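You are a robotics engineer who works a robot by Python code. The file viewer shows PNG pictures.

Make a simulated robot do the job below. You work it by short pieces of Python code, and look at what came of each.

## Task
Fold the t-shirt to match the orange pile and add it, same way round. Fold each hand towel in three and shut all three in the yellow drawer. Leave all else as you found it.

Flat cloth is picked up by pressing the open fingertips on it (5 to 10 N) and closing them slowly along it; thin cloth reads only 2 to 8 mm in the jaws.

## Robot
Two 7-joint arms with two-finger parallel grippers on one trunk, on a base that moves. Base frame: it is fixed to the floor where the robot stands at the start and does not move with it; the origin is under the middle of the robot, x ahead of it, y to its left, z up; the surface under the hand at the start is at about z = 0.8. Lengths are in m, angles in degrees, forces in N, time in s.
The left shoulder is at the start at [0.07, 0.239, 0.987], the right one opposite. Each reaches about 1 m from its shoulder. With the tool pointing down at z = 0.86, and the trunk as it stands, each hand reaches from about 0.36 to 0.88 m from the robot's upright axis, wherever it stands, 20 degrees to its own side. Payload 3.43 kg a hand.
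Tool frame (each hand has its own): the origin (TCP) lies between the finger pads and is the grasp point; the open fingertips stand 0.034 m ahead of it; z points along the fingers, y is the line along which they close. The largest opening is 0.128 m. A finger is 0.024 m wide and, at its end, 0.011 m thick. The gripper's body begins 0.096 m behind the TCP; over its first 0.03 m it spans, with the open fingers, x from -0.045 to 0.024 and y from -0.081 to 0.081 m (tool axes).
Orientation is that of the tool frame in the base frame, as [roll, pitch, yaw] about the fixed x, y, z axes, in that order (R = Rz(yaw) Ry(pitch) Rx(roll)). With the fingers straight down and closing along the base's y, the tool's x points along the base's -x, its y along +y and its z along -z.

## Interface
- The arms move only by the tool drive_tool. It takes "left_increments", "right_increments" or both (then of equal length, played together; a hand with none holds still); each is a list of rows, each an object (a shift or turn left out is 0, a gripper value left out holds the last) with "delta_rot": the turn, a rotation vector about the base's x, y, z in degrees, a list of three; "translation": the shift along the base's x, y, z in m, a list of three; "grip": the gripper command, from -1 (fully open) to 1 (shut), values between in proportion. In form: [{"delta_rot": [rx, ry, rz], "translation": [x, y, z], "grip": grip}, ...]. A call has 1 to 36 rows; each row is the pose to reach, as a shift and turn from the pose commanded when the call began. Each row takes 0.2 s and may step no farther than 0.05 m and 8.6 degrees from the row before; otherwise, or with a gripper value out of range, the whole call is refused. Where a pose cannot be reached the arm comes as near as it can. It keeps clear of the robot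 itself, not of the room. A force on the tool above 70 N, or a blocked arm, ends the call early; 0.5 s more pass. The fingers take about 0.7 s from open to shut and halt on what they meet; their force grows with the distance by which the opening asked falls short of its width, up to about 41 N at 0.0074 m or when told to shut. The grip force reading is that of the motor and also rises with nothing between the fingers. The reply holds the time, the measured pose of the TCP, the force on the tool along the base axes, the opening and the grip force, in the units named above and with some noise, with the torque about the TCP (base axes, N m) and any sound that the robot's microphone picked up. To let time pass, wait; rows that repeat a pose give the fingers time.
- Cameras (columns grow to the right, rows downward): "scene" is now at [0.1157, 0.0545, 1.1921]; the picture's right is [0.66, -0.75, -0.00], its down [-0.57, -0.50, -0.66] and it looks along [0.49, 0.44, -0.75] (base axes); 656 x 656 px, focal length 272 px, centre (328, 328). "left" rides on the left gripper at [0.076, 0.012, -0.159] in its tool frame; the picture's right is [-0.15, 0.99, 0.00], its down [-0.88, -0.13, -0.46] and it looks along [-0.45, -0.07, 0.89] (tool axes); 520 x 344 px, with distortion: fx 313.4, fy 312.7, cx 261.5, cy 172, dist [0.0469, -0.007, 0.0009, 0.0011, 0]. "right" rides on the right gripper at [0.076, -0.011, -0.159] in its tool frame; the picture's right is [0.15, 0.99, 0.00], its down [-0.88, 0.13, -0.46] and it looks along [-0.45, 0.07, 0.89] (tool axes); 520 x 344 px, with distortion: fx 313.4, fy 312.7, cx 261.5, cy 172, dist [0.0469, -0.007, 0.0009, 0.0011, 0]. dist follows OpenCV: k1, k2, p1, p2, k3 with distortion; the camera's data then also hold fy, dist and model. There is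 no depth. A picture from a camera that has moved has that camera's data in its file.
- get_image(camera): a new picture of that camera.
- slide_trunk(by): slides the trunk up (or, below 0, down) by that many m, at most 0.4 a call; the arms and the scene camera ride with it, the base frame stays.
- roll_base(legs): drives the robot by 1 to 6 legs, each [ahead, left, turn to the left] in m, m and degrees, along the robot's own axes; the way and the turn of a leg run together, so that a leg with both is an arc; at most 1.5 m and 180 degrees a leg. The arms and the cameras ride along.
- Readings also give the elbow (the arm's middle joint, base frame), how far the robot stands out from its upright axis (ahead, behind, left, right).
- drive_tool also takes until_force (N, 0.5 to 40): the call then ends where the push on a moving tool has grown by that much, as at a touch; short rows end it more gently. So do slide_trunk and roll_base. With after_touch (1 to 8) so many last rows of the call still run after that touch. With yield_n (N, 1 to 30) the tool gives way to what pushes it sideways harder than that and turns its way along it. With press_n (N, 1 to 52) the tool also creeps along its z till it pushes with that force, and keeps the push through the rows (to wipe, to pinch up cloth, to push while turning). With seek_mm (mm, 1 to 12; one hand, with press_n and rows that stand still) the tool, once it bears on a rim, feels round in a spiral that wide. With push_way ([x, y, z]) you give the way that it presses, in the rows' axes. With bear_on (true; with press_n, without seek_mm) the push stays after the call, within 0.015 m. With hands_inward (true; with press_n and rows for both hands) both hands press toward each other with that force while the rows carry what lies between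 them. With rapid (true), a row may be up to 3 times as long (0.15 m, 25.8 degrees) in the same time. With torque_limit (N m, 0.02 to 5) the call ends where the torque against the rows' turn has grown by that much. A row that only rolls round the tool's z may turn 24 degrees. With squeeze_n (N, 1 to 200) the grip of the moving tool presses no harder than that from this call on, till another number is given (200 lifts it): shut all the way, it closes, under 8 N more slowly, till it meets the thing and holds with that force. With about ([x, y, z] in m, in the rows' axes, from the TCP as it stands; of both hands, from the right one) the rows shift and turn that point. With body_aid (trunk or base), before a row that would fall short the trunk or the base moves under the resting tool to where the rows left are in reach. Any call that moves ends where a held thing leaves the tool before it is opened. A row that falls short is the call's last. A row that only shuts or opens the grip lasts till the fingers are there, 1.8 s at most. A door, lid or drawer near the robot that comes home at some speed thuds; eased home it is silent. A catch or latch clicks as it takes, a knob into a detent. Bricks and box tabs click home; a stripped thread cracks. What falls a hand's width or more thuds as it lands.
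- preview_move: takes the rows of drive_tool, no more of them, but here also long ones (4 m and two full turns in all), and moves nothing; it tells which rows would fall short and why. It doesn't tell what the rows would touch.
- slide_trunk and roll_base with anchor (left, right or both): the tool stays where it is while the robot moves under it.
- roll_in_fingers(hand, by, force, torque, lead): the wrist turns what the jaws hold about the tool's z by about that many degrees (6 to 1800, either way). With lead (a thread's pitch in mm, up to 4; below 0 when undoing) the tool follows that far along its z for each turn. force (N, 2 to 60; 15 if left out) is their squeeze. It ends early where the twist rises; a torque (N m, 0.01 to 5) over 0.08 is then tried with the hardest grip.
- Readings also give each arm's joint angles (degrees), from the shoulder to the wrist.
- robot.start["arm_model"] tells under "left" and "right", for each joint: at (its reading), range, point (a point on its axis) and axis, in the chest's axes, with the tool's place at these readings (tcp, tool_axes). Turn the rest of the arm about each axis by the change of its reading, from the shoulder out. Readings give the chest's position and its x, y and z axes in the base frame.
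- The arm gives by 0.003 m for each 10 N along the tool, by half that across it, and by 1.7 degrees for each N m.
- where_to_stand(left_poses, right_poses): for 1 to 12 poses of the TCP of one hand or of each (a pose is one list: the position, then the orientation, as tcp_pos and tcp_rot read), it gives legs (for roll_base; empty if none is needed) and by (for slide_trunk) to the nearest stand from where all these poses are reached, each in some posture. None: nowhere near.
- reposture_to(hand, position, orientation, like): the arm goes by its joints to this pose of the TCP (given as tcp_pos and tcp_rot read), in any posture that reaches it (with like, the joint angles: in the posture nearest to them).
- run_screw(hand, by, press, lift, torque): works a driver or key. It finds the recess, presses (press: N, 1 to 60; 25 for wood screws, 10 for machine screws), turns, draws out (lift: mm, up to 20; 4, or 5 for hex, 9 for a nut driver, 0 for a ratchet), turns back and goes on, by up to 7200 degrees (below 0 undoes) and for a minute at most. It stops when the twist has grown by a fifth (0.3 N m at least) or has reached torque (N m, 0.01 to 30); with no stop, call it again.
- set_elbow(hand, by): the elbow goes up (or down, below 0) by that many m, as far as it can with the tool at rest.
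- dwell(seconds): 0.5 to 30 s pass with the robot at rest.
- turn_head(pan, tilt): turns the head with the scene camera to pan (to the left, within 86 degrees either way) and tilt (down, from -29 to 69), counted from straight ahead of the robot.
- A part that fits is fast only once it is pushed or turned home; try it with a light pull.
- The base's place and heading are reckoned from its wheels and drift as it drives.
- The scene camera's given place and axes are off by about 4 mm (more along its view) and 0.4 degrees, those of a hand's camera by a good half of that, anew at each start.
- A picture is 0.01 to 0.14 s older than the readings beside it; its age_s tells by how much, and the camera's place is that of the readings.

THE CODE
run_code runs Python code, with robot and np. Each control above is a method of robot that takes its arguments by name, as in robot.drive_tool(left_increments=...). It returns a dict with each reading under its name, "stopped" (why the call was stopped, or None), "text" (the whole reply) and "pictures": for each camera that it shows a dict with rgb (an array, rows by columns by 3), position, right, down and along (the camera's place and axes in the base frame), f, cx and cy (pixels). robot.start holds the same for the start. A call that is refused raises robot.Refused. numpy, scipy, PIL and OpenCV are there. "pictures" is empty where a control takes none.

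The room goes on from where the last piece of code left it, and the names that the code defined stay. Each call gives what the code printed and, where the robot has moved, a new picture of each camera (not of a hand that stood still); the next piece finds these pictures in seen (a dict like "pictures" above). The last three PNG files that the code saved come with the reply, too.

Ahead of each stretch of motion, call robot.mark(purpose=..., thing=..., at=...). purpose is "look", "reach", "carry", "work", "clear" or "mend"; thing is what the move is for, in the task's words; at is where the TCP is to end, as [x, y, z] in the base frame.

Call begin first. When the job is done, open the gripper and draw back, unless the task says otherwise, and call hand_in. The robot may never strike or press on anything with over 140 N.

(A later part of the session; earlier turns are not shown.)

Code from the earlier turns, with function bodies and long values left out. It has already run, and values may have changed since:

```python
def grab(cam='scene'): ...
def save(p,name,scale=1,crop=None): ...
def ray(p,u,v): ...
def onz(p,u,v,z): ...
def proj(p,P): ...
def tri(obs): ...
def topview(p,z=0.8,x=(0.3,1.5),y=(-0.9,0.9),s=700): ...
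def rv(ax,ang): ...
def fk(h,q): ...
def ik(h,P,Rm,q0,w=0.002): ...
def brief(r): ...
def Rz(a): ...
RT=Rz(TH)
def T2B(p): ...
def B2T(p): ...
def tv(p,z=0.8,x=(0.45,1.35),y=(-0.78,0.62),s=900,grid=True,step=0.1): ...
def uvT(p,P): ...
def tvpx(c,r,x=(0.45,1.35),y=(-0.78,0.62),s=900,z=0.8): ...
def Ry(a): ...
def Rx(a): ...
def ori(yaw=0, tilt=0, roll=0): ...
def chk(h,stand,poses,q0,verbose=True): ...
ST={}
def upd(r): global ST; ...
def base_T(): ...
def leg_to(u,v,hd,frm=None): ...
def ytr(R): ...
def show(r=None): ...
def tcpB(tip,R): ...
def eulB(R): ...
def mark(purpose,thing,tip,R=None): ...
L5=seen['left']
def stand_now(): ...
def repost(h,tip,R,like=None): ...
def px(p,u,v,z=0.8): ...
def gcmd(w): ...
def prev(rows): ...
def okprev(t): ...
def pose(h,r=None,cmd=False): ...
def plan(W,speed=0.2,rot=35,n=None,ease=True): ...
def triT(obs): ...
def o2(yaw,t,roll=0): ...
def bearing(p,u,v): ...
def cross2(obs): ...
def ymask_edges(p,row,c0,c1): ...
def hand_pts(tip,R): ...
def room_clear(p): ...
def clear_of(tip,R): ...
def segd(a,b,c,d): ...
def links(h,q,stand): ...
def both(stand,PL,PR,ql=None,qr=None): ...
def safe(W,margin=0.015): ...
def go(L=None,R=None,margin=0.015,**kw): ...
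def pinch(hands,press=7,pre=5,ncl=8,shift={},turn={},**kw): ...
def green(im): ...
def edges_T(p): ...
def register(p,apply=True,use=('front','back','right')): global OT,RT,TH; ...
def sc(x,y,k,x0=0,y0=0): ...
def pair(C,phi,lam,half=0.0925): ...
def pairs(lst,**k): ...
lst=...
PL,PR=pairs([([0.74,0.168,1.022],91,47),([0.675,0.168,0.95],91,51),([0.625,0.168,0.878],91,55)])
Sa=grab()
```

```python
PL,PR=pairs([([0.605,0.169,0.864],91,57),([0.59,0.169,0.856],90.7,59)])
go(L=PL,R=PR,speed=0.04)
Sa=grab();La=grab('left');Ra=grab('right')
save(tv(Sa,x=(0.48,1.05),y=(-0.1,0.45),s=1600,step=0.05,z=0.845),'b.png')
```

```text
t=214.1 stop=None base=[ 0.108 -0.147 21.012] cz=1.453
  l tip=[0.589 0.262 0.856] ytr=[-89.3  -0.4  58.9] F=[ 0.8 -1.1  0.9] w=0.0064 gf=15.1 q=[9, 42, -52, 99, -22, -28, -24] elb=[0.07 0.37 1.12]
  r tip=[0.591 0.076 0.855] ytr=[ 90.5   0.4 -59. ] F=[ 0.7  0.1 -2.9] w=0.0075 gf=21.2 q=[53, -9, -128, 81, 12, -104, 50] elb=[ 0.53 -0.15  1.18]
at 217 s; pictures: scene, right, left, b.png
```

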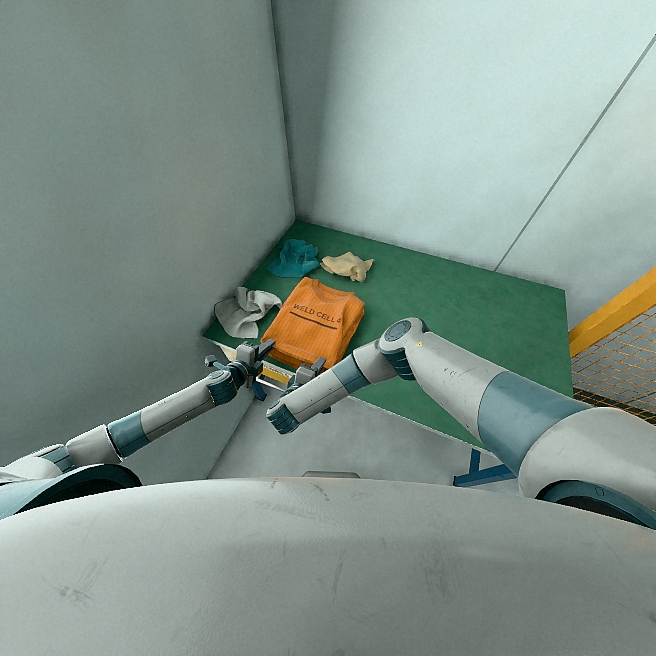

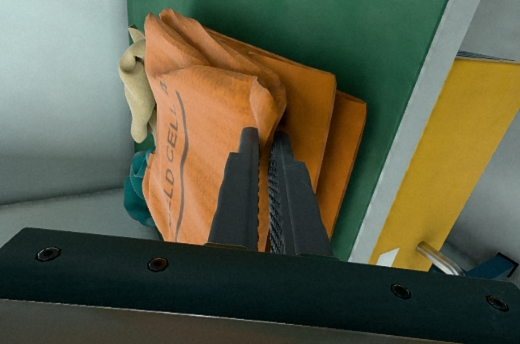

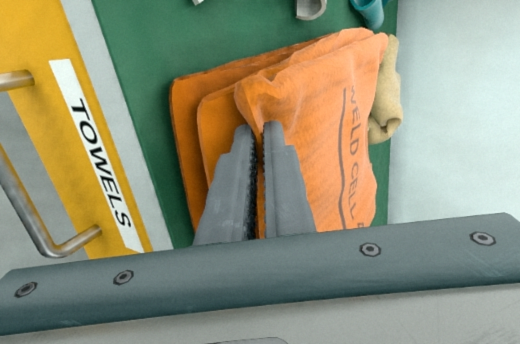

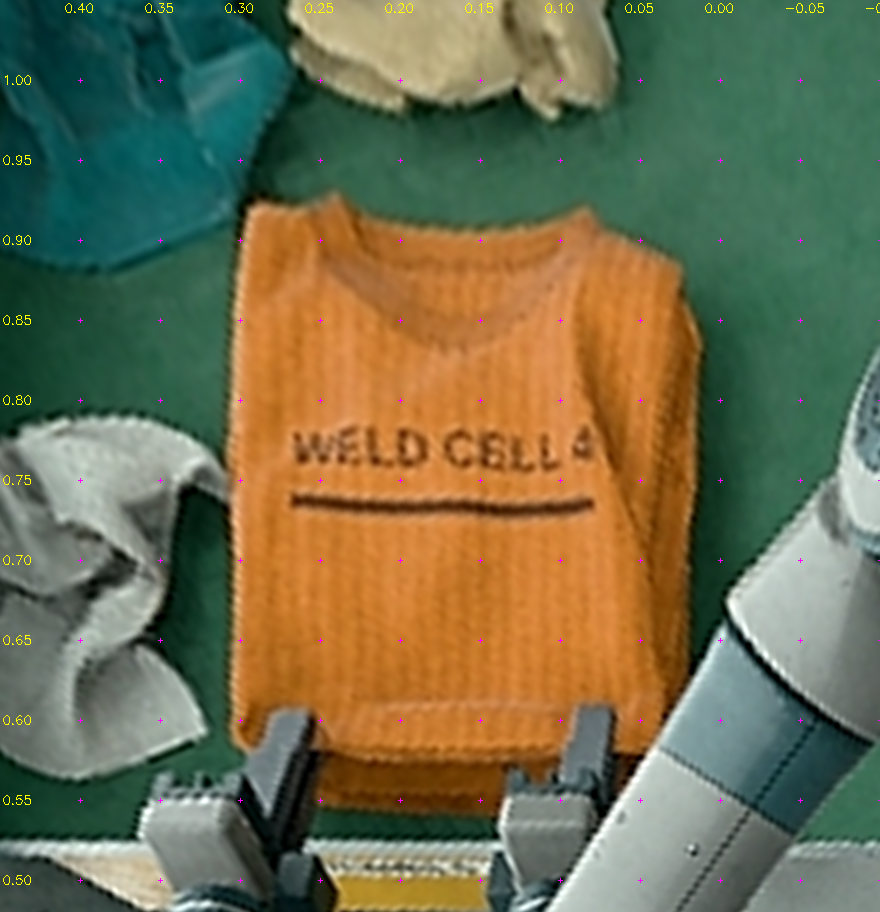

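```python
mark('clear','t-shirt',[0.55,0.169,0.93])
PL,PR=pairs([([0.589,0.169,0.857],90.7,59),([0.545,0.169,0.86],90.7,57),([0.53,0.169,0.90],90.7,48),([0.55,0.16,0.95],90.7,36)])
PL[0]=PL[0]+(0.028,);PR[0]=PR[0]+(0.028,)
go(L=PL,R=PR,speed=0.09)
Sa=grab();La=grab('left');Ra=grab('right')
save(Sa,'a.png',6,(200,220,410,420))
```

```text
t=221.0 stop=None base=[ 0.108 -0.147 21.012] cz=1.453
  l tip=[0.548 0.252 0.949] ytr=[-89.2   0.2  35.9] F=[-0.4 -0.1  0.5] w=0.0284 gf=0.1 q=[31, 52, -66, 122, 21, -61, -39] elb=[0.12 0.46 1.22]
  r tip=[0.551 0.068 0.95 ] ytr=[ 90.8  -0.  -35.7] F=[-0.8  0.2 -2.5] w=0.0284 gf=0.1 q=[62, 1, -110, 106, 31, -105, 42] elb=[ 0.6  -0.19  1.24]
at 221 s; pictures: scene, right, left, a.png
```

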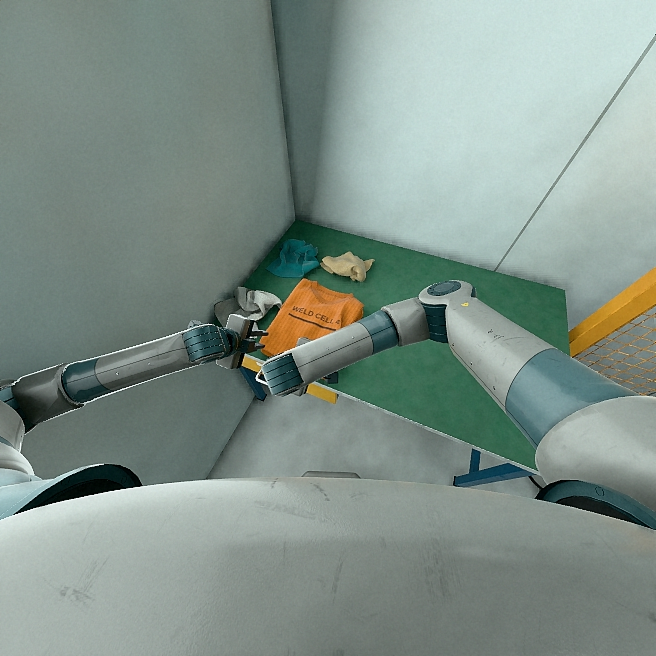

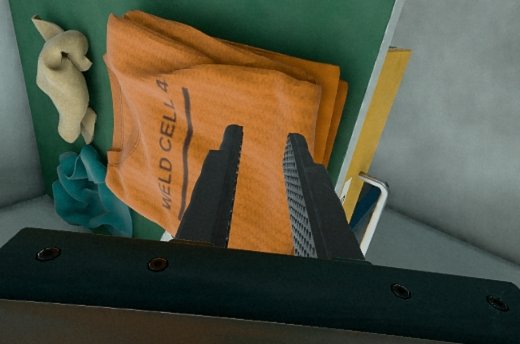

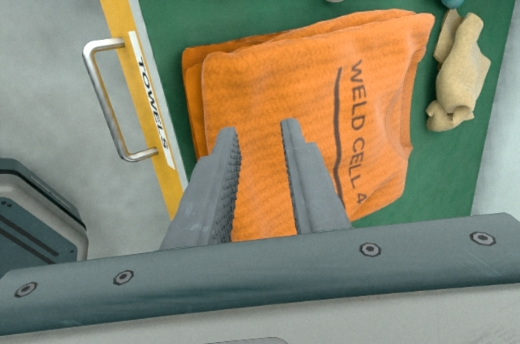

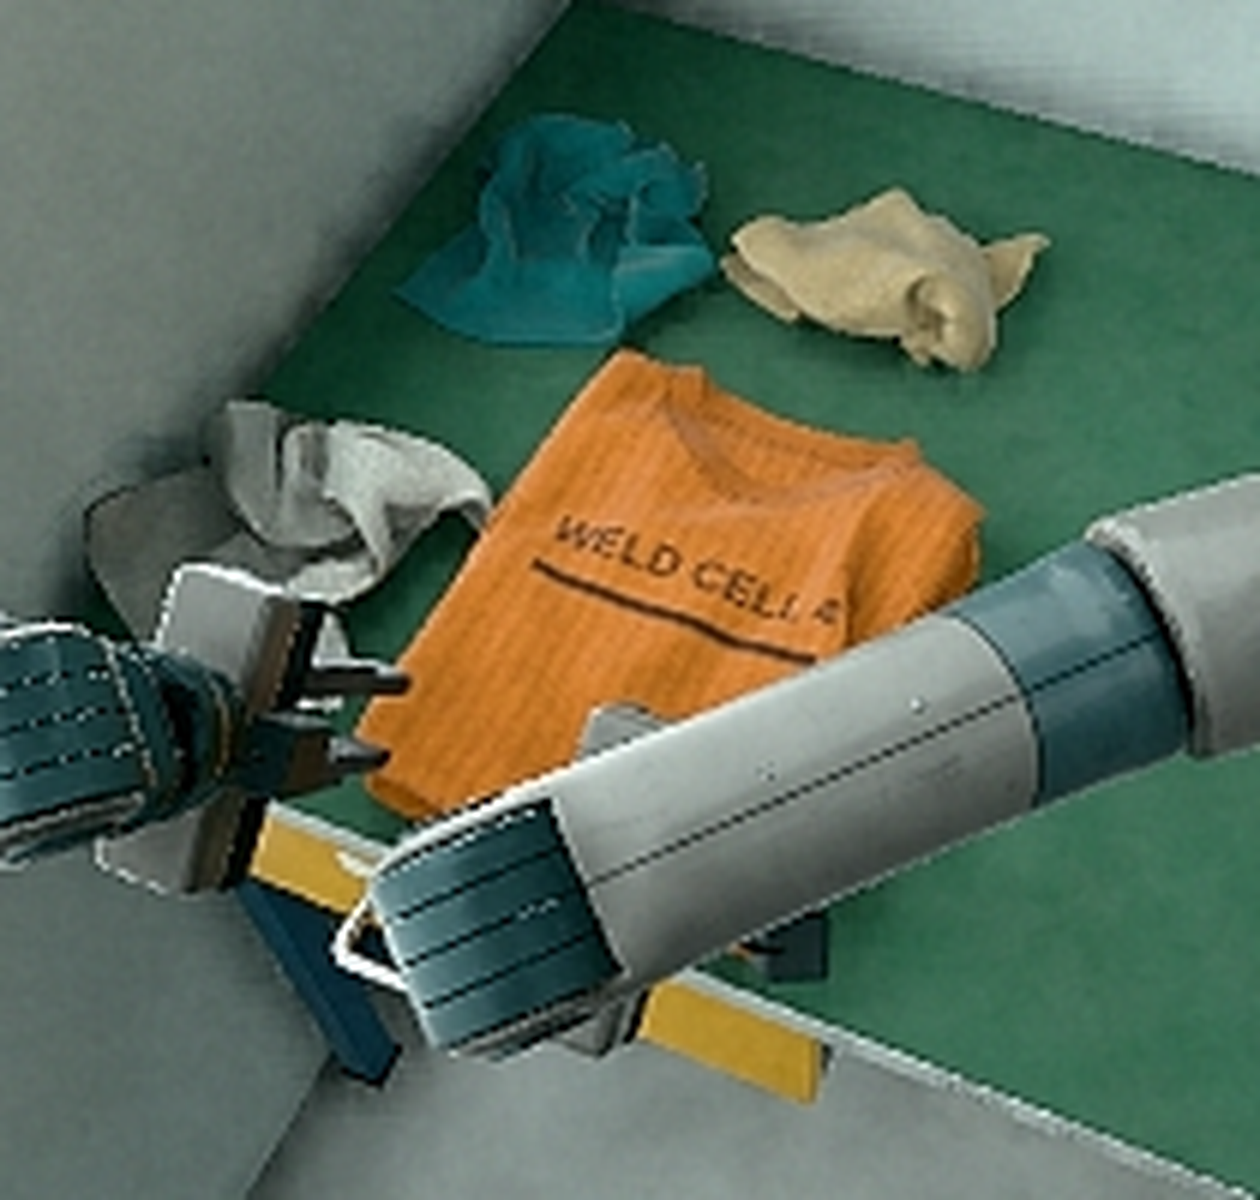

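```python
c=lambda x,y: sc(x,y,6,200,220)
print('line L',triT([(Sa,*c(532,563)),(La,339,68),(Ra,180,220)]))
print('4',triT([(Sa,*c(830,610)),(La,361,200),(Ra,162,85)]))
print('line R',triT([(La,338,195),(Ra,187,88)]))
print('collar R',triT([(Sa,*c(912,440)),(La,412,146),(Ra,105,58)]))
print('shoulder L',triT([(Sa,*c(620,350)),(La,432,15)]))
print('shoulder R',triT([(Sa,*c(985,513)),(Ra,109,13)]))
print('fold L',triT([(Sa,*c(357,733)),(La,204,57)]))
print('drawer TR',triT([(Sa,*c(815,1102)),(Ra,410,50)]))
save(La,'b.png',3,(50,0,450,260));save(Ra,'c.png',3,(60,0,460,260))
SH=(Sa,La,Ra)
```

```text
line L (array([0.7134, 0.2617, 0.867 ]), [array([-1.1, -0.1]), array([-0.2,  1.2]), array([-0.5, -2.2])])
4 (array([0.7443, 0.0821, 0.8748]), [array([-1. ,  0.2]), array([ 1. , -0.3]), array([-0.3, -3.1])])
line R (array([0.7276, 0.087 , 0.8496]), [array([ 1.2, -0. ]), array([1.4, 0.1])])
collar R (array([0.9184, 0.0915, 0.8377]), [array([-0.7, -0.2]), array([-0.4,  0. ]), array([-0.5, -2. ])])
shoulder L (array([0.9013, 0.2908, 0.8575]), [array([-0.1, -0.2]), array([-0.6,  0.5])])
shoulder R (array([0.8616, 0.0249, 0.8602]), [array([-0.8, -0.3]), array([ 0.2, -2.7])])
fold L (array([0.5734, 0.3007, 0.8487]), [array([-0.5,  1.5]), array([ 6.2, -1.4])])
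drawer TR (array([0.5443, 0.0055, 0.6485]), [array([-1. ,  0.1]), array([-0.4, -3. ])])
at 221 s; pictures: b.png, c.png
```

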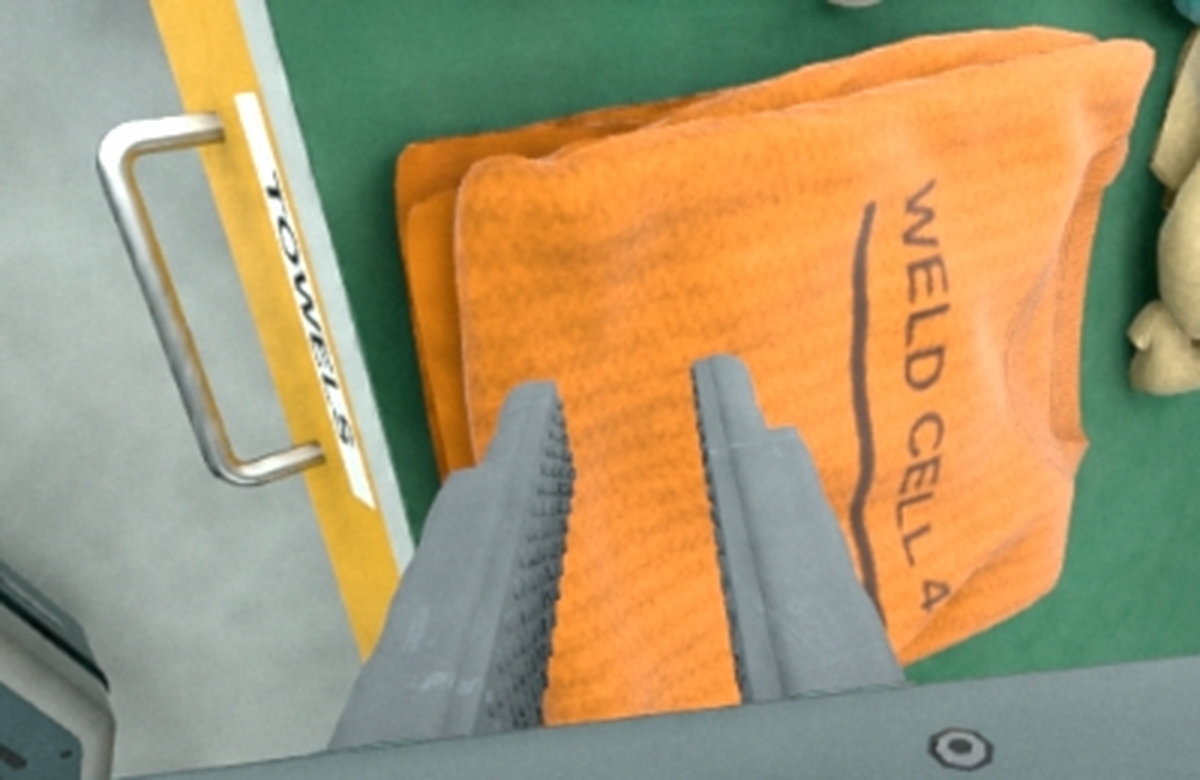

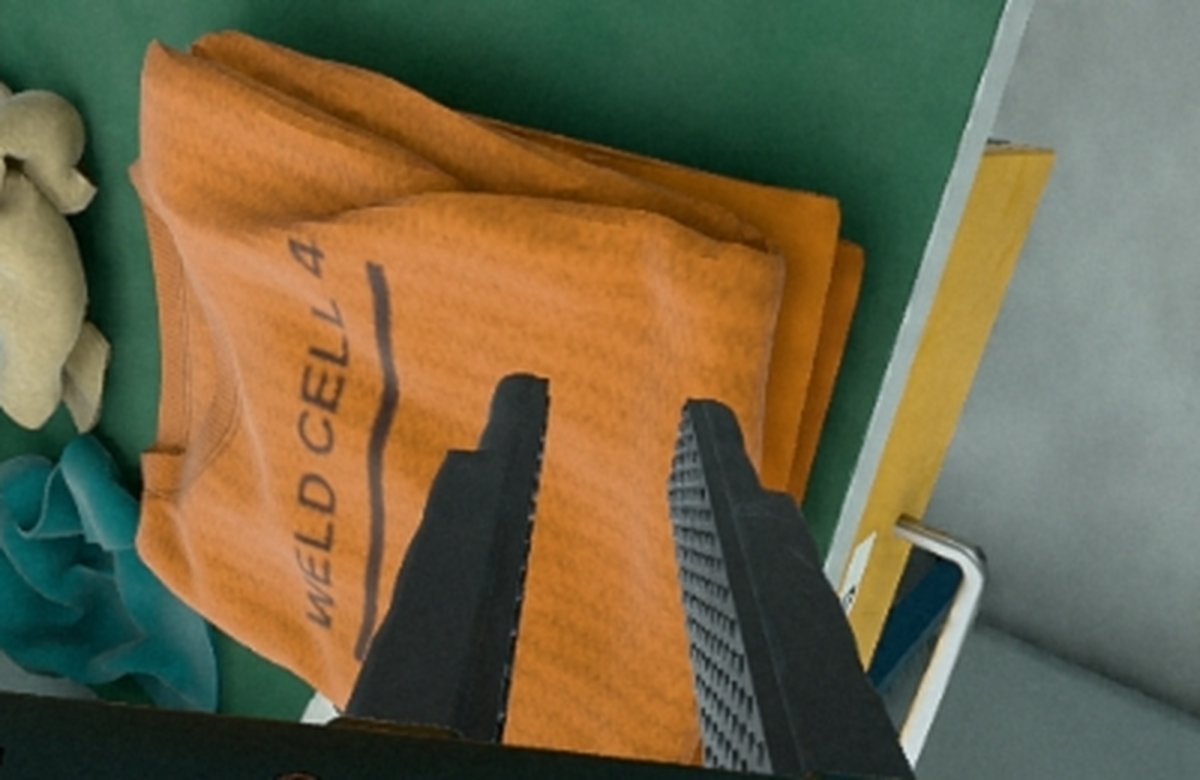

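```python
d=lambda x,y: sc(x,y,4,180,200)
hl=triT([(Sa,*d(308,712)),(La,*sc(115,145,3,50,0))]);hr=triT([(Sa,*d(432,768)),(La,*sc(228,470,3,50,0)),(Ra,*sc(975,562,3,60,0))])
print(hl,hr)
print('post feet',triT([(La,*sc(222,127,3,50,0)),(Sa,*d(324,681))]),triT([(La,*sc(322,452,3,50,0)),(Ra,*sc(898,528,3,60,0)),(Sa,*d(453,735))]))
def onu(p,u_,v_,U):
    o,dd=ray(p,u_,v_);o=B2T(o);dd=dd@RT;return o+dd*(U-o[0])/dd[0]
print('front corners',onu(Ra,*sc(1055,152,3,60,0),0.544),onu(Sa,*d(203,648),0.544),onu(Sa,*d(622,813),0.544))
for st in [(0.22,-0.33,0,1.33),(0.2,-0.30,10,1.33)]:
    print(st)
    chk('left',st,[([0.548,0.25,0.95],o2(-90,36)),([0.44,0.22,0.80],o2(-90,55)),([0.515,0.22,0.69],o2(-90,55)),([0.36,0.22,0.69],o2(-90,55)),([0.2,0.22,0.69],o2(-90,55))],ST['left_joint angles'])
```

```text
(array([0.5107, 0.3164, 0.6744]), [array([-0.5,  0.5]), array([2.7, 0.4])]) (array([0.5056, 0.1815, 0.6812]), [array([-1.1,  0.2]), array([1.4, 0.5]), array([ 0. , -1.7])])
post feet (array([0.5478, 0.3179, 0.6752]), [array([-0.5, -0. ]), array([ 0.1, -0.1])]) (array([0.5431, 0.1776, 0.6856]), [array([-0.7,  0.8]), array([ 0. , -2.2]), array([-0.9, -0.5])])
front corners [0.544  0.0094 0.634 ] [0.544  0.4693 0.6356] [0.544  0.003  0.6582]
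(0.22, -0.33, 0, 1.33)
l [0.55 0.25 0.95] [  51.  114. -101.  130.   16.  -17.  -20.] err 0.000 0.0 elb [0.17 0.31 1.42]
l [0.44 0.22 0.8 ] [  21.   85. -123.  111.  -78.  -71.   63.] err 0.000 0.0 elb [0.29 0.33 1.27]
l [0.52 0.22 0.69] [  23.   71. -120.   93.  -70.  -65.   68.] err 0.000 0.0 elb [0.34 0.3  1.17]
l [0.36 0.22 0.69] [   7.   67. -124.   89.  -75.  -84.   72.] err 0.000 0.0 elb [0.29 0.29 1.14]
l [0.2  0.22 0.69] [ -13.   57. -124.   74.  -74. -100.   79.] err 0.000 0.0 elb [0.21 0.25 1.09]
(0.2, -0.3, 10, 1.33)
l [0.55 0.25 0.95] [ 32.  99. -72. 132.  30. -30. -30.] err 0.000 0.0 elb [0.14 0.37 1.36]
l [0.44 0.22 0.8 ] [  7.  84. -91. 116. -72. -51.  49.] err 0.000 0.0 elb [0.16 0.36 1.25]
l [0.52 0.22 0.69] [ 12.  68. -89.  96. -71. -43.  51.] err 0.000 0.0 elb [0.2  0.33 1.15]
l [0.36 0.22 0.69] [ -0.  71. -95.  96. -83. -60.  60.] err 0.000 0.0 elb [0.15 0.33 1.16]
l [0.2  0.22 0.69] [ -14.   67. -101.   86.  -91.  -78.   68.] err 0.000 0.0 elb [0.1  0.31 1.14]
at 221 s; pictures: none, as the robot has not moved
```

```python
mark('reach','yellow drawer',[0.45,0.248,0.74])
r=upd(robot.roll_base(legs=[leg_to(0.2,-0.32,4)],anchor='left'));show()
r=upd(robot.slide_trunk(by=-0.13,anchor='both'));show()
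r=upd(robot.turn_head(pan=35,tilt=58))
Sa=grab();register(Sa);show()
```

```text
t=226.0 stop=None base=[ 0.205 -0.324  3.212] cz=1.453
  l tip=[0.555 0.247 0.949] ytr=[-90.    0.2  36.2] F=[-0.5 -0.4  0.9] w=0.0284 gf=0.1 q=[3, 94, -66, 119, -24, -25, 21] elb=[0.25 0.35 1.46]
  r tip=[ 0.689 -0.25   0.95 ] ytr=[ 73.2  -0.  -35.7] F=[-0.5  0.2 -1.5] w=0.0284 gf=0.1 q=[62, 1, -110, 106, 31, -105, 42] elb=[ 0.66 -0.51  1.24]
t=228.3 stop=None base=[ 0.205 -0.324  3.212] cz=1.326
  l tip=[0.555 0.247 0.95 ] ytr=[-90.    0.2  36.2] F=[-0.2 -0.4  0.7] w=0.0284 gf=0.0 q=[6, 112, -64, 131, -18, -21, 24] elb=[0.24 0.33 1.46]
  r tip=[ 0.689 -0.25   0.951] ytr=[ 73.3  -0.  -35.8] F=[-0.5  0.2 -1.6] w=0.0284 gf=0.0 q=[72, 0, -101, 118, 44, -116, 44] elb=[ 0.69 -0.51  1.19]
register {'front': 72, 'back': 115, 'right': 43} du,dv -0.0008 0.0093 dth 0.65 res 0.0011
t=229.7 stop=None base=[ 0.205 -0.322  3.863] cz=1.326
  l tip=[0.549 0.253 0.949] ytr=[-89.4   0.2  36.2] F=[-0.3 -0.6  0.6] w=0.0284 gf=0.1 q=[6, 112, -64, 131, -18, -21, 24] elb=[0.23 0.33 1.46]
  r tip=[ 0.688 -0.243  0.95 ] ytr=[ 74.    0.  -35.8] F=[-0.7  0.1 -1.7] w=0.0284 gf=0.1 q=[72, 0, -101, 118, 44, -115, 44] elb=[ 0.69 -0.5   1.19]
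at 230 s; pictures: scene, right, left
```

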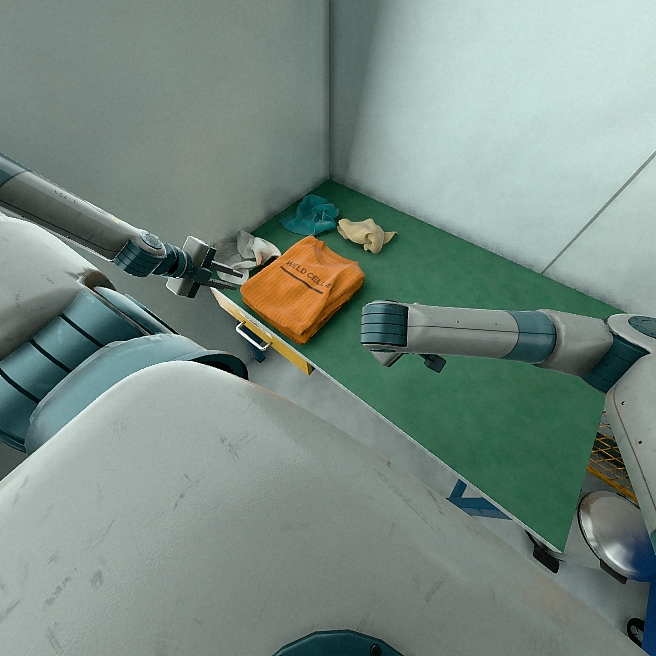

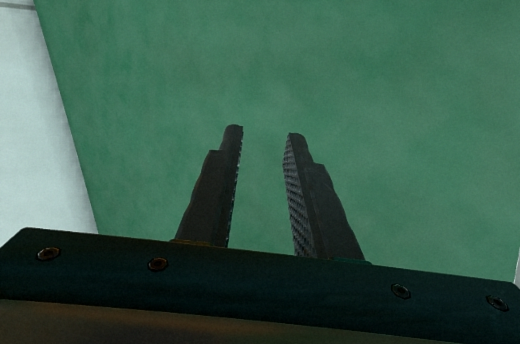

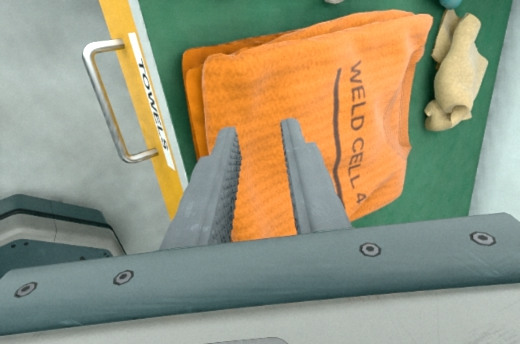

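```python
mark('reach','yellow drawer',[0.478,0.248,0.701],o2(-90,55))
go(L=[([0.47,0.25,0.88],o2(-90,44),0.036),([0.45,0.248,0.77],o2(-90,53)),([0.478,0.248,0.701],o2(-90,55))],
   R=[([0.69,-0.33,0.98],o2(55,30),0.05),([0.68,-0.46,1.01],o2(25,25)),([0.68,-0.55,1.02],o2(0,25))],speed=0.18)
Lh=grab('left');Sh=grab()
save(Lh,'a.png',2.5);save(Sh,'b.png',7,(170,270,330,400))
```

```text
Traceback (most recent call last):
  File "code65", line 3, in <module>
    go(L=[([0.47,0.25,0.88],o2(-90,44),0.036),([0.45,0.248,0.77],o2(-90,53)),([0.478,0.248,0.701],o2(-90,55))],
    ~~^^^^^^^^^^^^^^^^^^^^^^^^^^^^^^^^^^^^^^^^^^^^^^^^^^^^^^^^^^^^^^^^^^^^^^^^^^^^^^^^^^^^^^^^^^^^^^^^^^^^^^^^^
  File "code39", line 17, in go
    return _go(L=L,R=R,**kw)
  File "code14", line 12, in go
    if 'every row is in reach' not in t: raise RuntimeError(t)
                                         ^^^^^^^^^^^^^^^^^^^^^
RuntimeError: right hand would fall short: row 9, 10, 11, 12, 13, 14 (row 9: joint 4 at its end (1 is at the shoulder); short by 0.03 m and 7.0 degrees; the last pose is in reach with the trunk moved by 0.1 m; with body_aid the robot looks for a place from which the rows are in reach)
at 230 s; pictures: scene
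```

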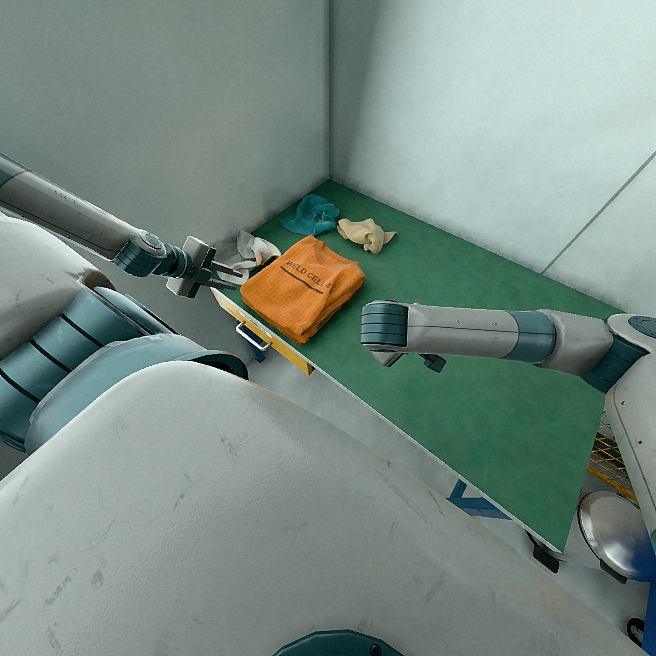

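```python
go(L=[([0.47,0.25,0.88],o2(-90,44),0.036),([0.45,0.248,0.77],o2(-90,53)),([0.478,0.248,0.701],o2(-90,55))],
   R=[([0.72,-0.33,0.97],o2(55,30),0.05),([0.75,-0.46,0.99],o2(25,24)),([0.77,-0.55,1.0],o2(0,20))],speed=0.18)
Lh=grab('left');Sh=grab()
save(Lh,'a.png',2.5);save(Sh,'b.png',7,(170,270,330,400))
```

```text
t=233.1 stop=None base=[ 0.205 -0.322  3.863] cz=1.323
  l tip=[0.478 0.247 0.701] ytr=[-89.9   0.2  54.9] F=[-0.9 -0.   0.8] w=0.0342 gf=0.1 q=[22, 74, -115, 95, -76, -60, 68] elb=[0.27 0.33 1.19]
  r tip=[ 0.77 -0.55  1.  ] ytr=[-0.2 20.   0. ] F=[-0.   0.4 -0.8] w=0.0505 gf=0.0 q=[76, 56, -85, 130, 60, -86, 79] elb=[ 0.57 -0.87  1.26]
at 233 s; pictures: scene, right, left, a.png, b.png
```

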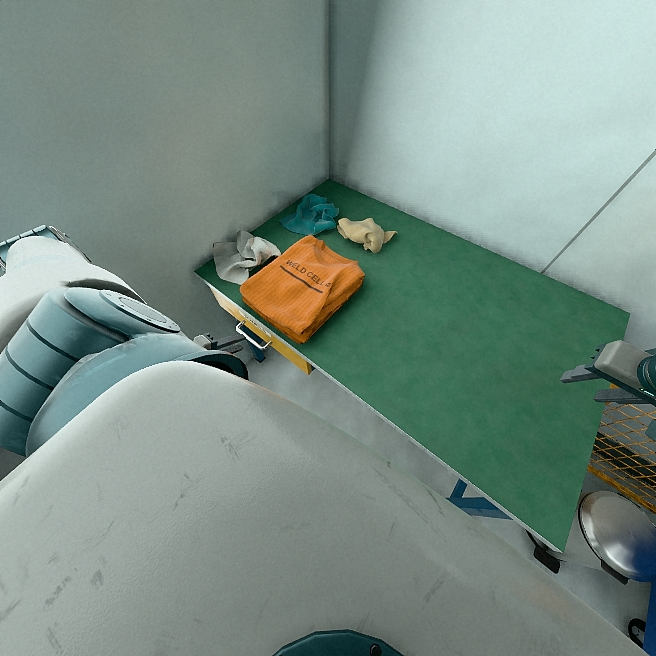

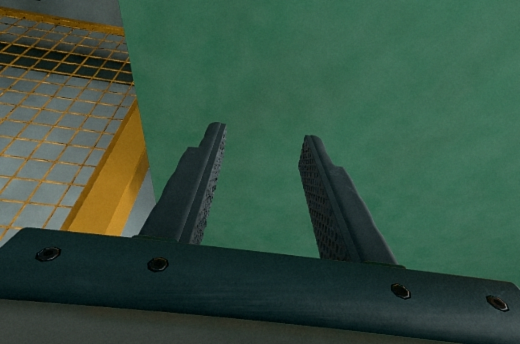

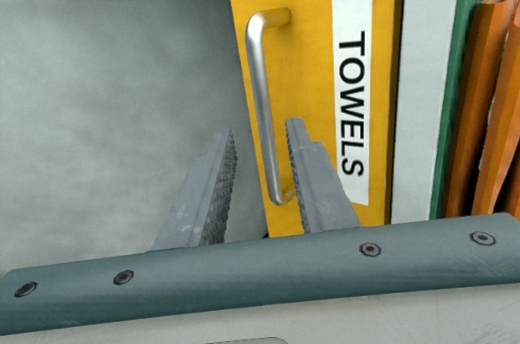

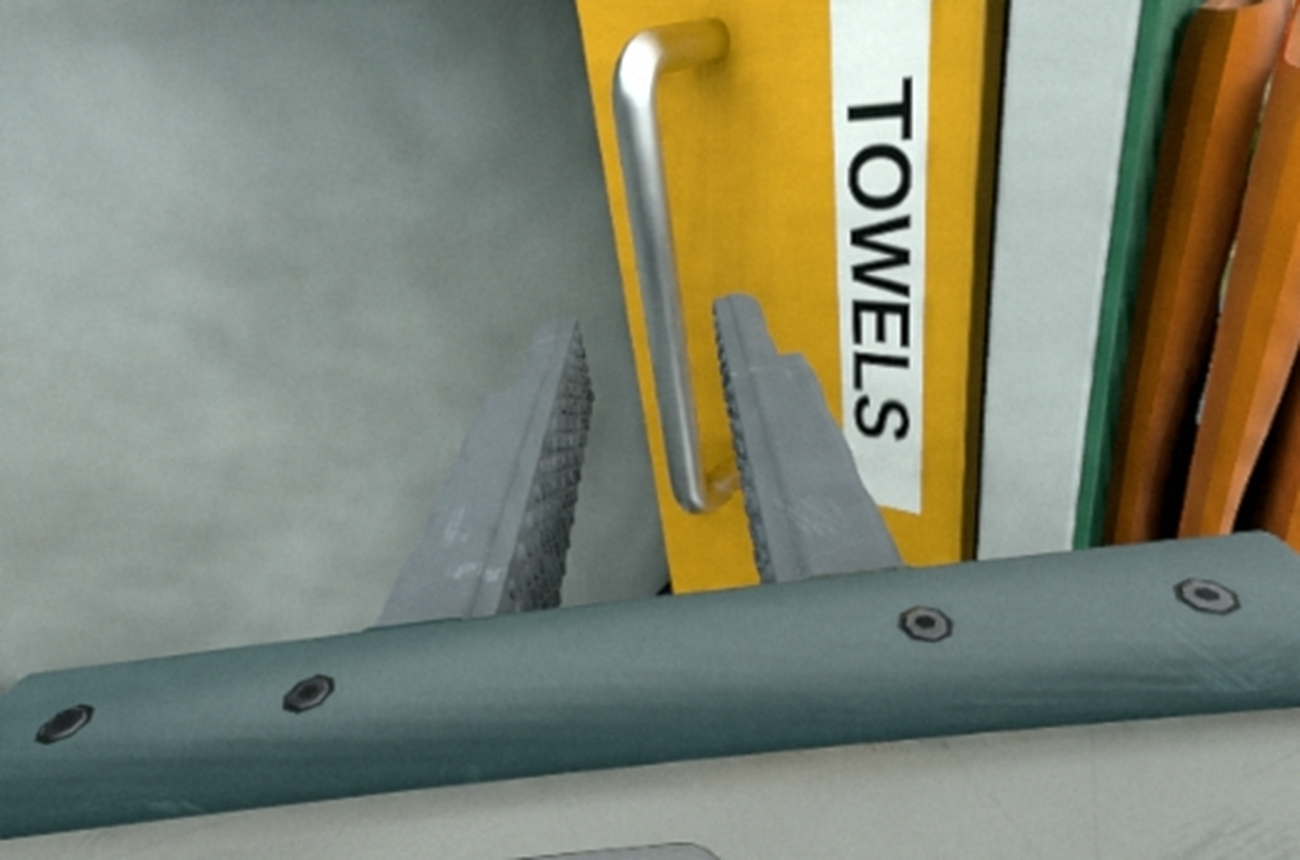

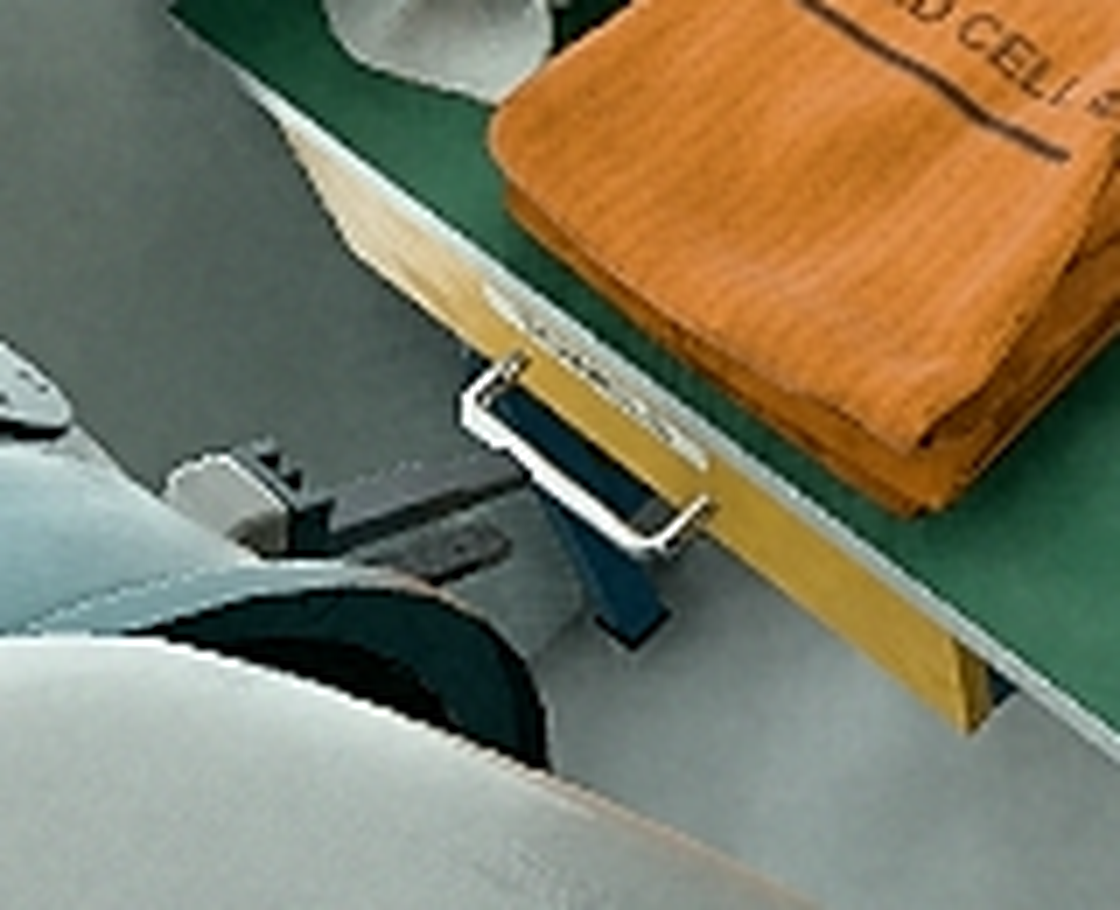

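```python
e=lambda x,y: sc(x,y,7,170,270)
print(triT([(Lh,*sc(636,62,2.5)),(Sh,*e(467,410))]),triT([(Lh,*sc(694,500,2.5)),(Sh,*e(652,548))]))
print('feet',triT([(Lh,*sc(718,38,2.5)),(Sh,*e(518,360))]),onu(Lh,*sc(718,38,2.5),0.544))
for U in (0.495,0.5,0.505): print(onu(Lh,*sc(640,150,2.5),U),onu(Lh,*sc(682,440,2.5),U))
print('top of front',onu(Lh,*sc(975,300,2.5),0.544),'bottom',onu(Lh,*sc(622,290,2.5),0.544),'table under',onu(Lh,*sc(993,300,2.5),0.543),'table top',onu(Lh,*sc(1110,300,2.5),0.543))
print(B2T(Lh['position']))
```

```text
(array([0.5096, 0.3138, 0.6816]), [array([-3. ,  4.1]), array([-0.2, -0.8])]) (array([0.5113, 0.1776, 0.6816]), [array([ 0.2, -0.3]), array([-0. ,  0.1])])
feet (array([0.5462, 0.3151, 0.6848]), [array([-3.2,  4.4]), array([-0.3, -0.9])]) [0.544  0.3177 0.6891]
[0.495  0.2965 0.6927] [0.495  0.2117 0.6923]
[0.5    0.2957 0.6889] [0.5    0.2083 0.6885]
[0.505  0.2949 0.6851] [0.505  0.205  0.6847]
top of front [0.544  0.2437 0.7629] bottom [0.544  0.2398 0.6377] table under [0.543  0.2443 0.7678] table top [0.543  0.2459 0.795 ]
[0.3263 0.3235 0.8207]
at 233 s; pictures: none, as the robot has not moved
```

```python
def shut(hands,n=4):
    rows={}
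    for h in hands:
        w0=ST[h+'_width'];rows[h+'_increments']=[{'grip':gcmd(w)} for w in list(np.linspace(w0,0.014,n)[1:])+[0,0]]
    r=upd(robot.drive_tool(**rows));show();return r
mark('reach','yellow drawer',[0.52,0.247,0.675],o2(-90,55))
go(L=[([0.52,0.247,0.675],o2(-90,55))],speed=0.06,quiet=True)
shut(['left'],3)
mark('work','yellow drawer',[0.36,0.247,0.675],o2(-90,55))
t,R=pose('left')
go(L=[(t+[-0.16,0,0],R)],speed=0.07,yield_n=8)
```

```text
t=235.9 stop=None base=[ 0.205 -0.322  3.863] cz=1.322
  l tip=[0.521 0.248 0.676] ytr=[-90.   -0.   55.4] F=[ 1.  -0.2  7.1] w=0.0116 gf=41.3 q=[25, 70, -115, 90, -74, -57, 69] elb=[0.29 0.32 1.16]
  r tip=[ 0.77  -0.551  1.   ] ytr=[-0.2 20.   0. ] F=[-0.3  0.4 -1. ] w=0.0505 gf=0.1 q=[76, 56, -85, 130, 60, -86, 79] elb=[ 0.57 -0.87  1.26]
t=239.2 stop=None base=[ 0.205 -0.322  3.863] cz=1.322
  l tip=[0.369 0.249 0.677] ytr=[-89.9  -0.   56.3] F=[16.8  2.4  3. ] w=0.0116 gf=41.2 q=[8, 69, -116, 87, -80, -75, 73] elb=[0.24 0.31 1.14]
  r tip=[ 0.77 -0.55  1.  ] ytr=[-0.2 20.  -0.1] F=[-0.6 -0.2 -0.6] w=0.0505 gf=0.1 q=[76, 56, -85, 130, 60, -86, 79] elb=[ 0.57 -0.87  1.26]
at 239 s; pictures: scene, left
```

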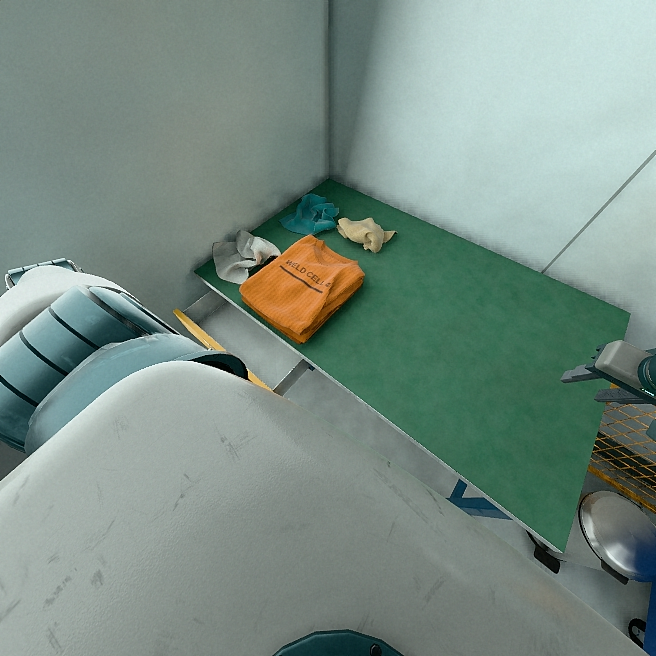

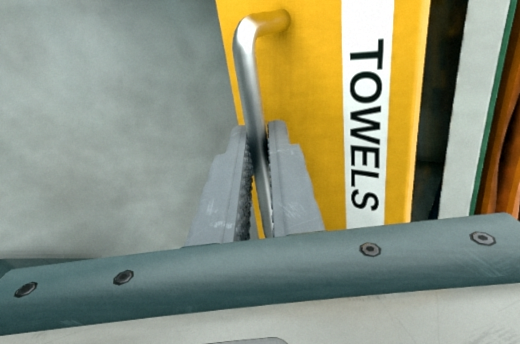

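```python
mark('work','yellow drawer',[0.17,0.249,0.676],o2(-90,55))
t,R=pose('left',cmd=True)
go(L=[(t+[-0.2,0,0],R)],speed=0.05,ease=False,until_force=12,yield_n=10)
```

```text
t=247.7 stop=None base=[ 0.205 -0.322  3.863] cz=1.322
  l tip=[0.169 0.25  0.677] ytr=[-89.9   0.   56.4] F=[16.5  4.4  4.2] w=0.0116 gf=41.0 q=[-16, 59, -116, 68, -81, -96, 82] elb=[0.15 0.27 1.09]
  r tip=[ 0.771 -0.55   1.   ] ytr=[-0.3 20.  -0.1] F=[-1.   0.2 -0.3] w=0.0505 gf=0.0 q=[76, 56, -85, 130, 60, -86, 79] elb=[ 0.57 -0.87  1.26]
at 248 s; pictures: scene, left
```

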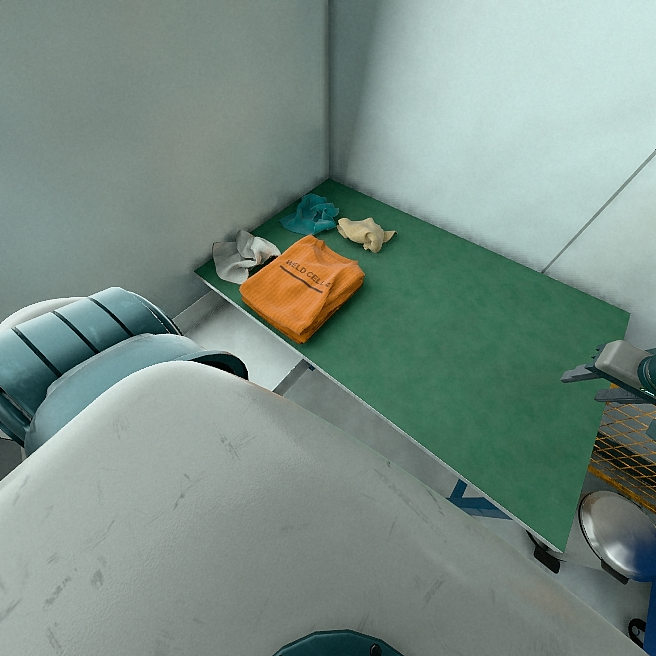

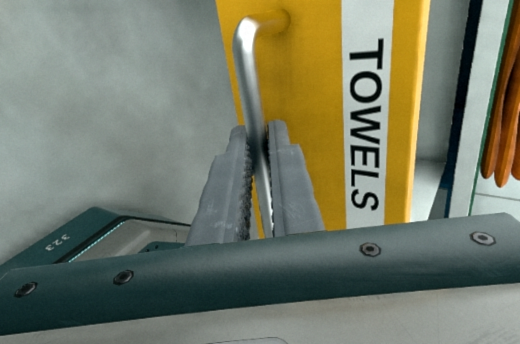

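```python
mark('clear','yellow drawer',[0.14,0.25,0.84],o2(-90,35))
t,R=pose('left')
go(L=[(t,R,0.036),(t-0.05*R[:,2],R),([0.14,0.25,0.84],o2(-90,35)),([0.36,0.26,0.98],o2(-90,5))],speed=0.17)
Ld=grab('left');Sd=grab()
save(Ld,'a.png',2.5)
```

```text
t=252.1 stop=None base=[ 0.205 -0.322  3.863] cz=1.323
  l tip=[0.355 0.257 0.98 ] ytr=[-90.3  -0.1   3.7] F=[-0.5 -0.1  0.3] w=0.0348 gf=0.1 q=[-23, 137, -65, 137, -59, -11, 72] elb=[0.36 0.24 1.59]
  r tip=[ 0.77  -0.551  1.   ] ytr=[-0.1 20.1  0. ] F=[-0.6 -0.1 -1.1] w=0.0505 gf=0.1 q=[76, 56, -85, 130, 60, -86, 79] elb=[ 0.57 -0.87  1.26]
at 252 s; pictures: scene, left, a.png
```

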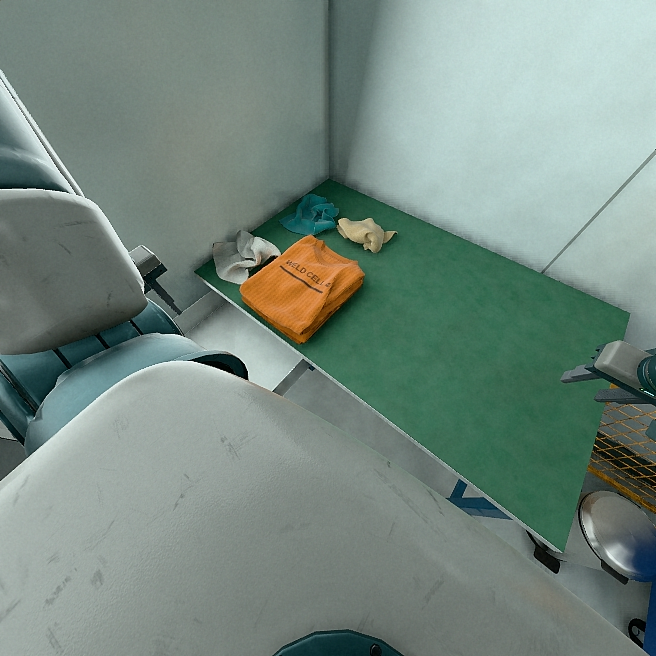

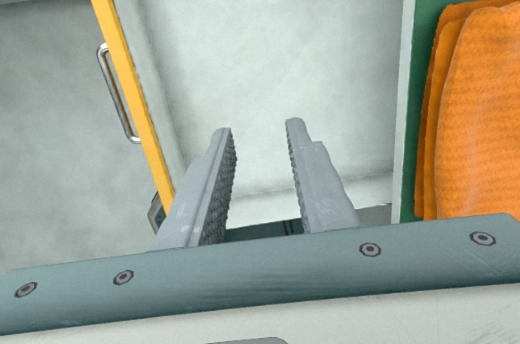

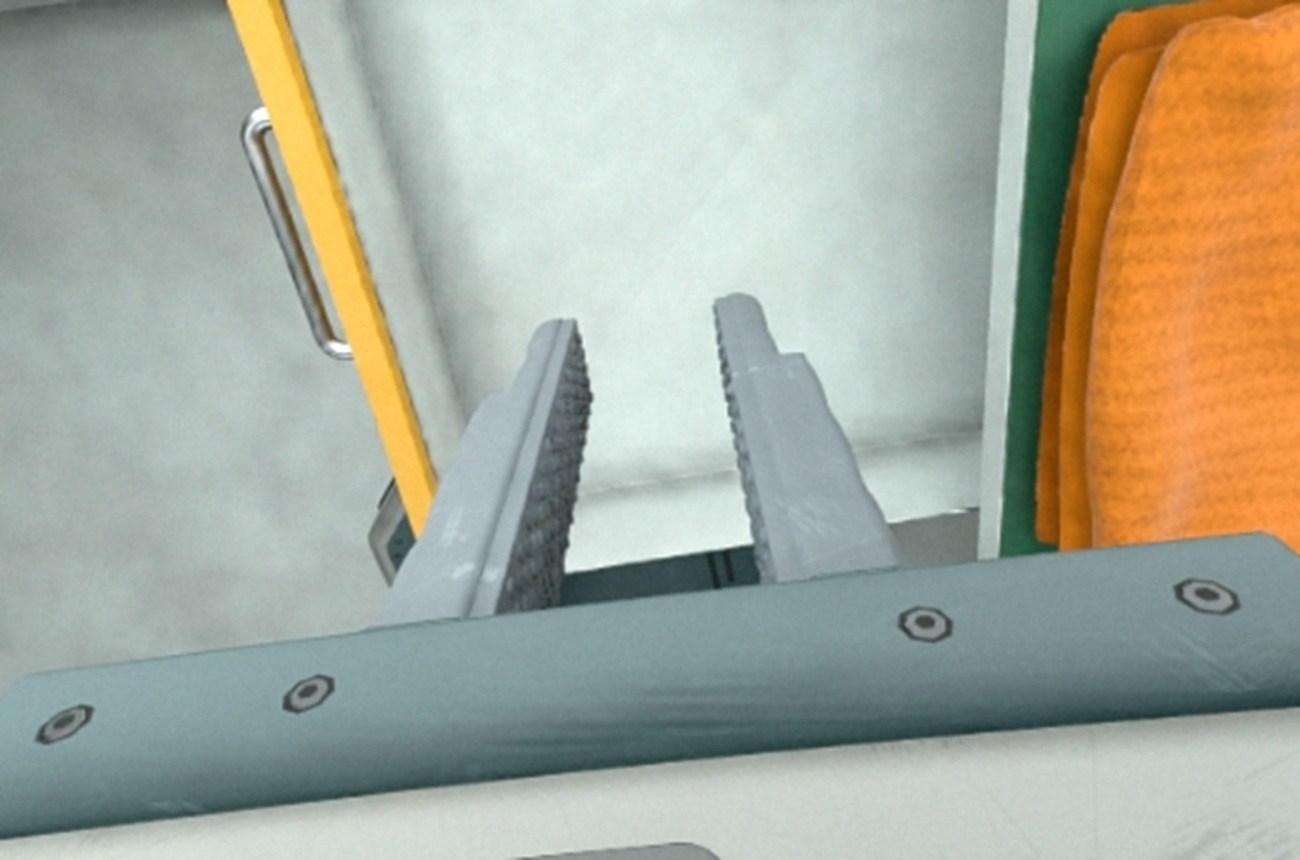

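```python
for z in (0.645,0.655):
    print(z,'front base',px(Ld,*sc(380,120,2.5),z),px(Ld,*sc(450,360,2.5),z),'right base',px(Ld,*sc(620,488,2.5),z),px(Ld,*sc(950,436,2.5),z))
for z in (0.73,0.75,0.763): print(z,'right top',px(Ld,*sc(620,565,2.5),z),px(Ld,*sc(940,515,2.5),z),px(Sd,290,372,z),'left top',px(Sd,190,306,z))
print('front top',px(Ld,*sc(268,0,2.5),0.763),px(Ld,*sc(432,480,2.5),0.763))
print('left base',px(Sd,205,320,0.65))
print('corner',px(L5,417,81,0.803))
st=stand_now()
for q0 in ([30,60,-30,90,40,-90,-60],[30,75,-60,90,60,-80,-60],[10,50,0,90,60,-100,-70]):
    chk('left',st,[([0.617,0.375,0.90],o2(-90,0,10)),([0.617,0.375,0.80],o2(-90,0,10)),([0.62,0.36,1.05],ori(-45,0,30)@np.eye(3))],q0)
save(Sd,'a.png',7,(200,180,410,300))
```

```text
0.645 front base [0.2136 0.3096 0.645 ] [0.2126 0.1505 0.645 ] right base [0.3123 0.0242 0.645 ] [0.5702 0.0223 0.645 ]
0.655 front base [0.2162 0.31   0.655 ] [0.2152 0.154  0.655 ] right base [0.3131 0.0301 0.655 ] [0.5661 0.0282 0.655 ]
0.73 right top [0.3085 0.0135 0.73  ] [0.5294 0.0121 0.73  ] [0.4945 0.0243 0.73  ] left top [0.4549 0.4768 0.73  ]
0.75 right top [0.3106 0.0279 0.75  ] [0.5215 0.0266 0.75  ] [0.4899 0.0167 0.75  ] left top [0.4513 0.4577 0.75  ]
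0.763 right top [0.3119 0.0373 0.763 ] [0.5163 0.036  0.763 ] [0.4869 0.0117 0.763 ] left top [0.4489 0.4453 0.763 ]
front top [0.2128 0.3688 0.763 ] [0.2139 0.1198 0.763 ]
left base [0.4649 0.4532 0.65  ]
corner [0.601  0.3466 0.803 ]
l [0.62 0.38 0.9 ] [ 16.  77. -28.  95.  67. -82. -81.] err 0.000 0.0 elb [0.28 0.34 1.23]
l [0.62 0.38 0.8 ] [ 14.  70. -31.  87.  60. -75. -83.] err 0.000 0.0 elb [0.3  0.32 1.17]
l [0.62 0.36 1.05] [ 29. 102. -46. 121.  60. -61. -12.] err 0.000 0.0 elb [0.21 0.34 1.39]
l [0.62 0.38 0.9 ] [ 36.  82. -53.  95.  71. -76. -79.] err 0.000 0.0 elb [0.29 0.34 1.26]
l [0.62 0.38 0.8 ] [ 31.  75. -57.  87.  66. -67. -79.] err 0.000 0.0 elb [0.31 0.33 1.21]
l [0.62 0.36 1.05] [ 43. 100. -57. 121.  59. -65. -15.] err 0.000 0.0 elb [0.21 0.34 1.37]
l [0.62 0.38 0.9 ] [  6.  64.  -2.  95.  55. -97. -90.] err 0.000 0.0 elb [0.28 0.31 1.14]
l [0.62 0.38 0.8 ] [  5.  58.  -7.  87.  48. -87. -93.] err 0.000 0.0 elb [0.28 0.28 1.1 ]
l [0.62 0.36 1.05] [   2.   49.   31.  121.   38. -112.  -54.] err 0.000 0.0 elb [0.27 0.26 1.06]
at 252 s; pictures: a.png
```

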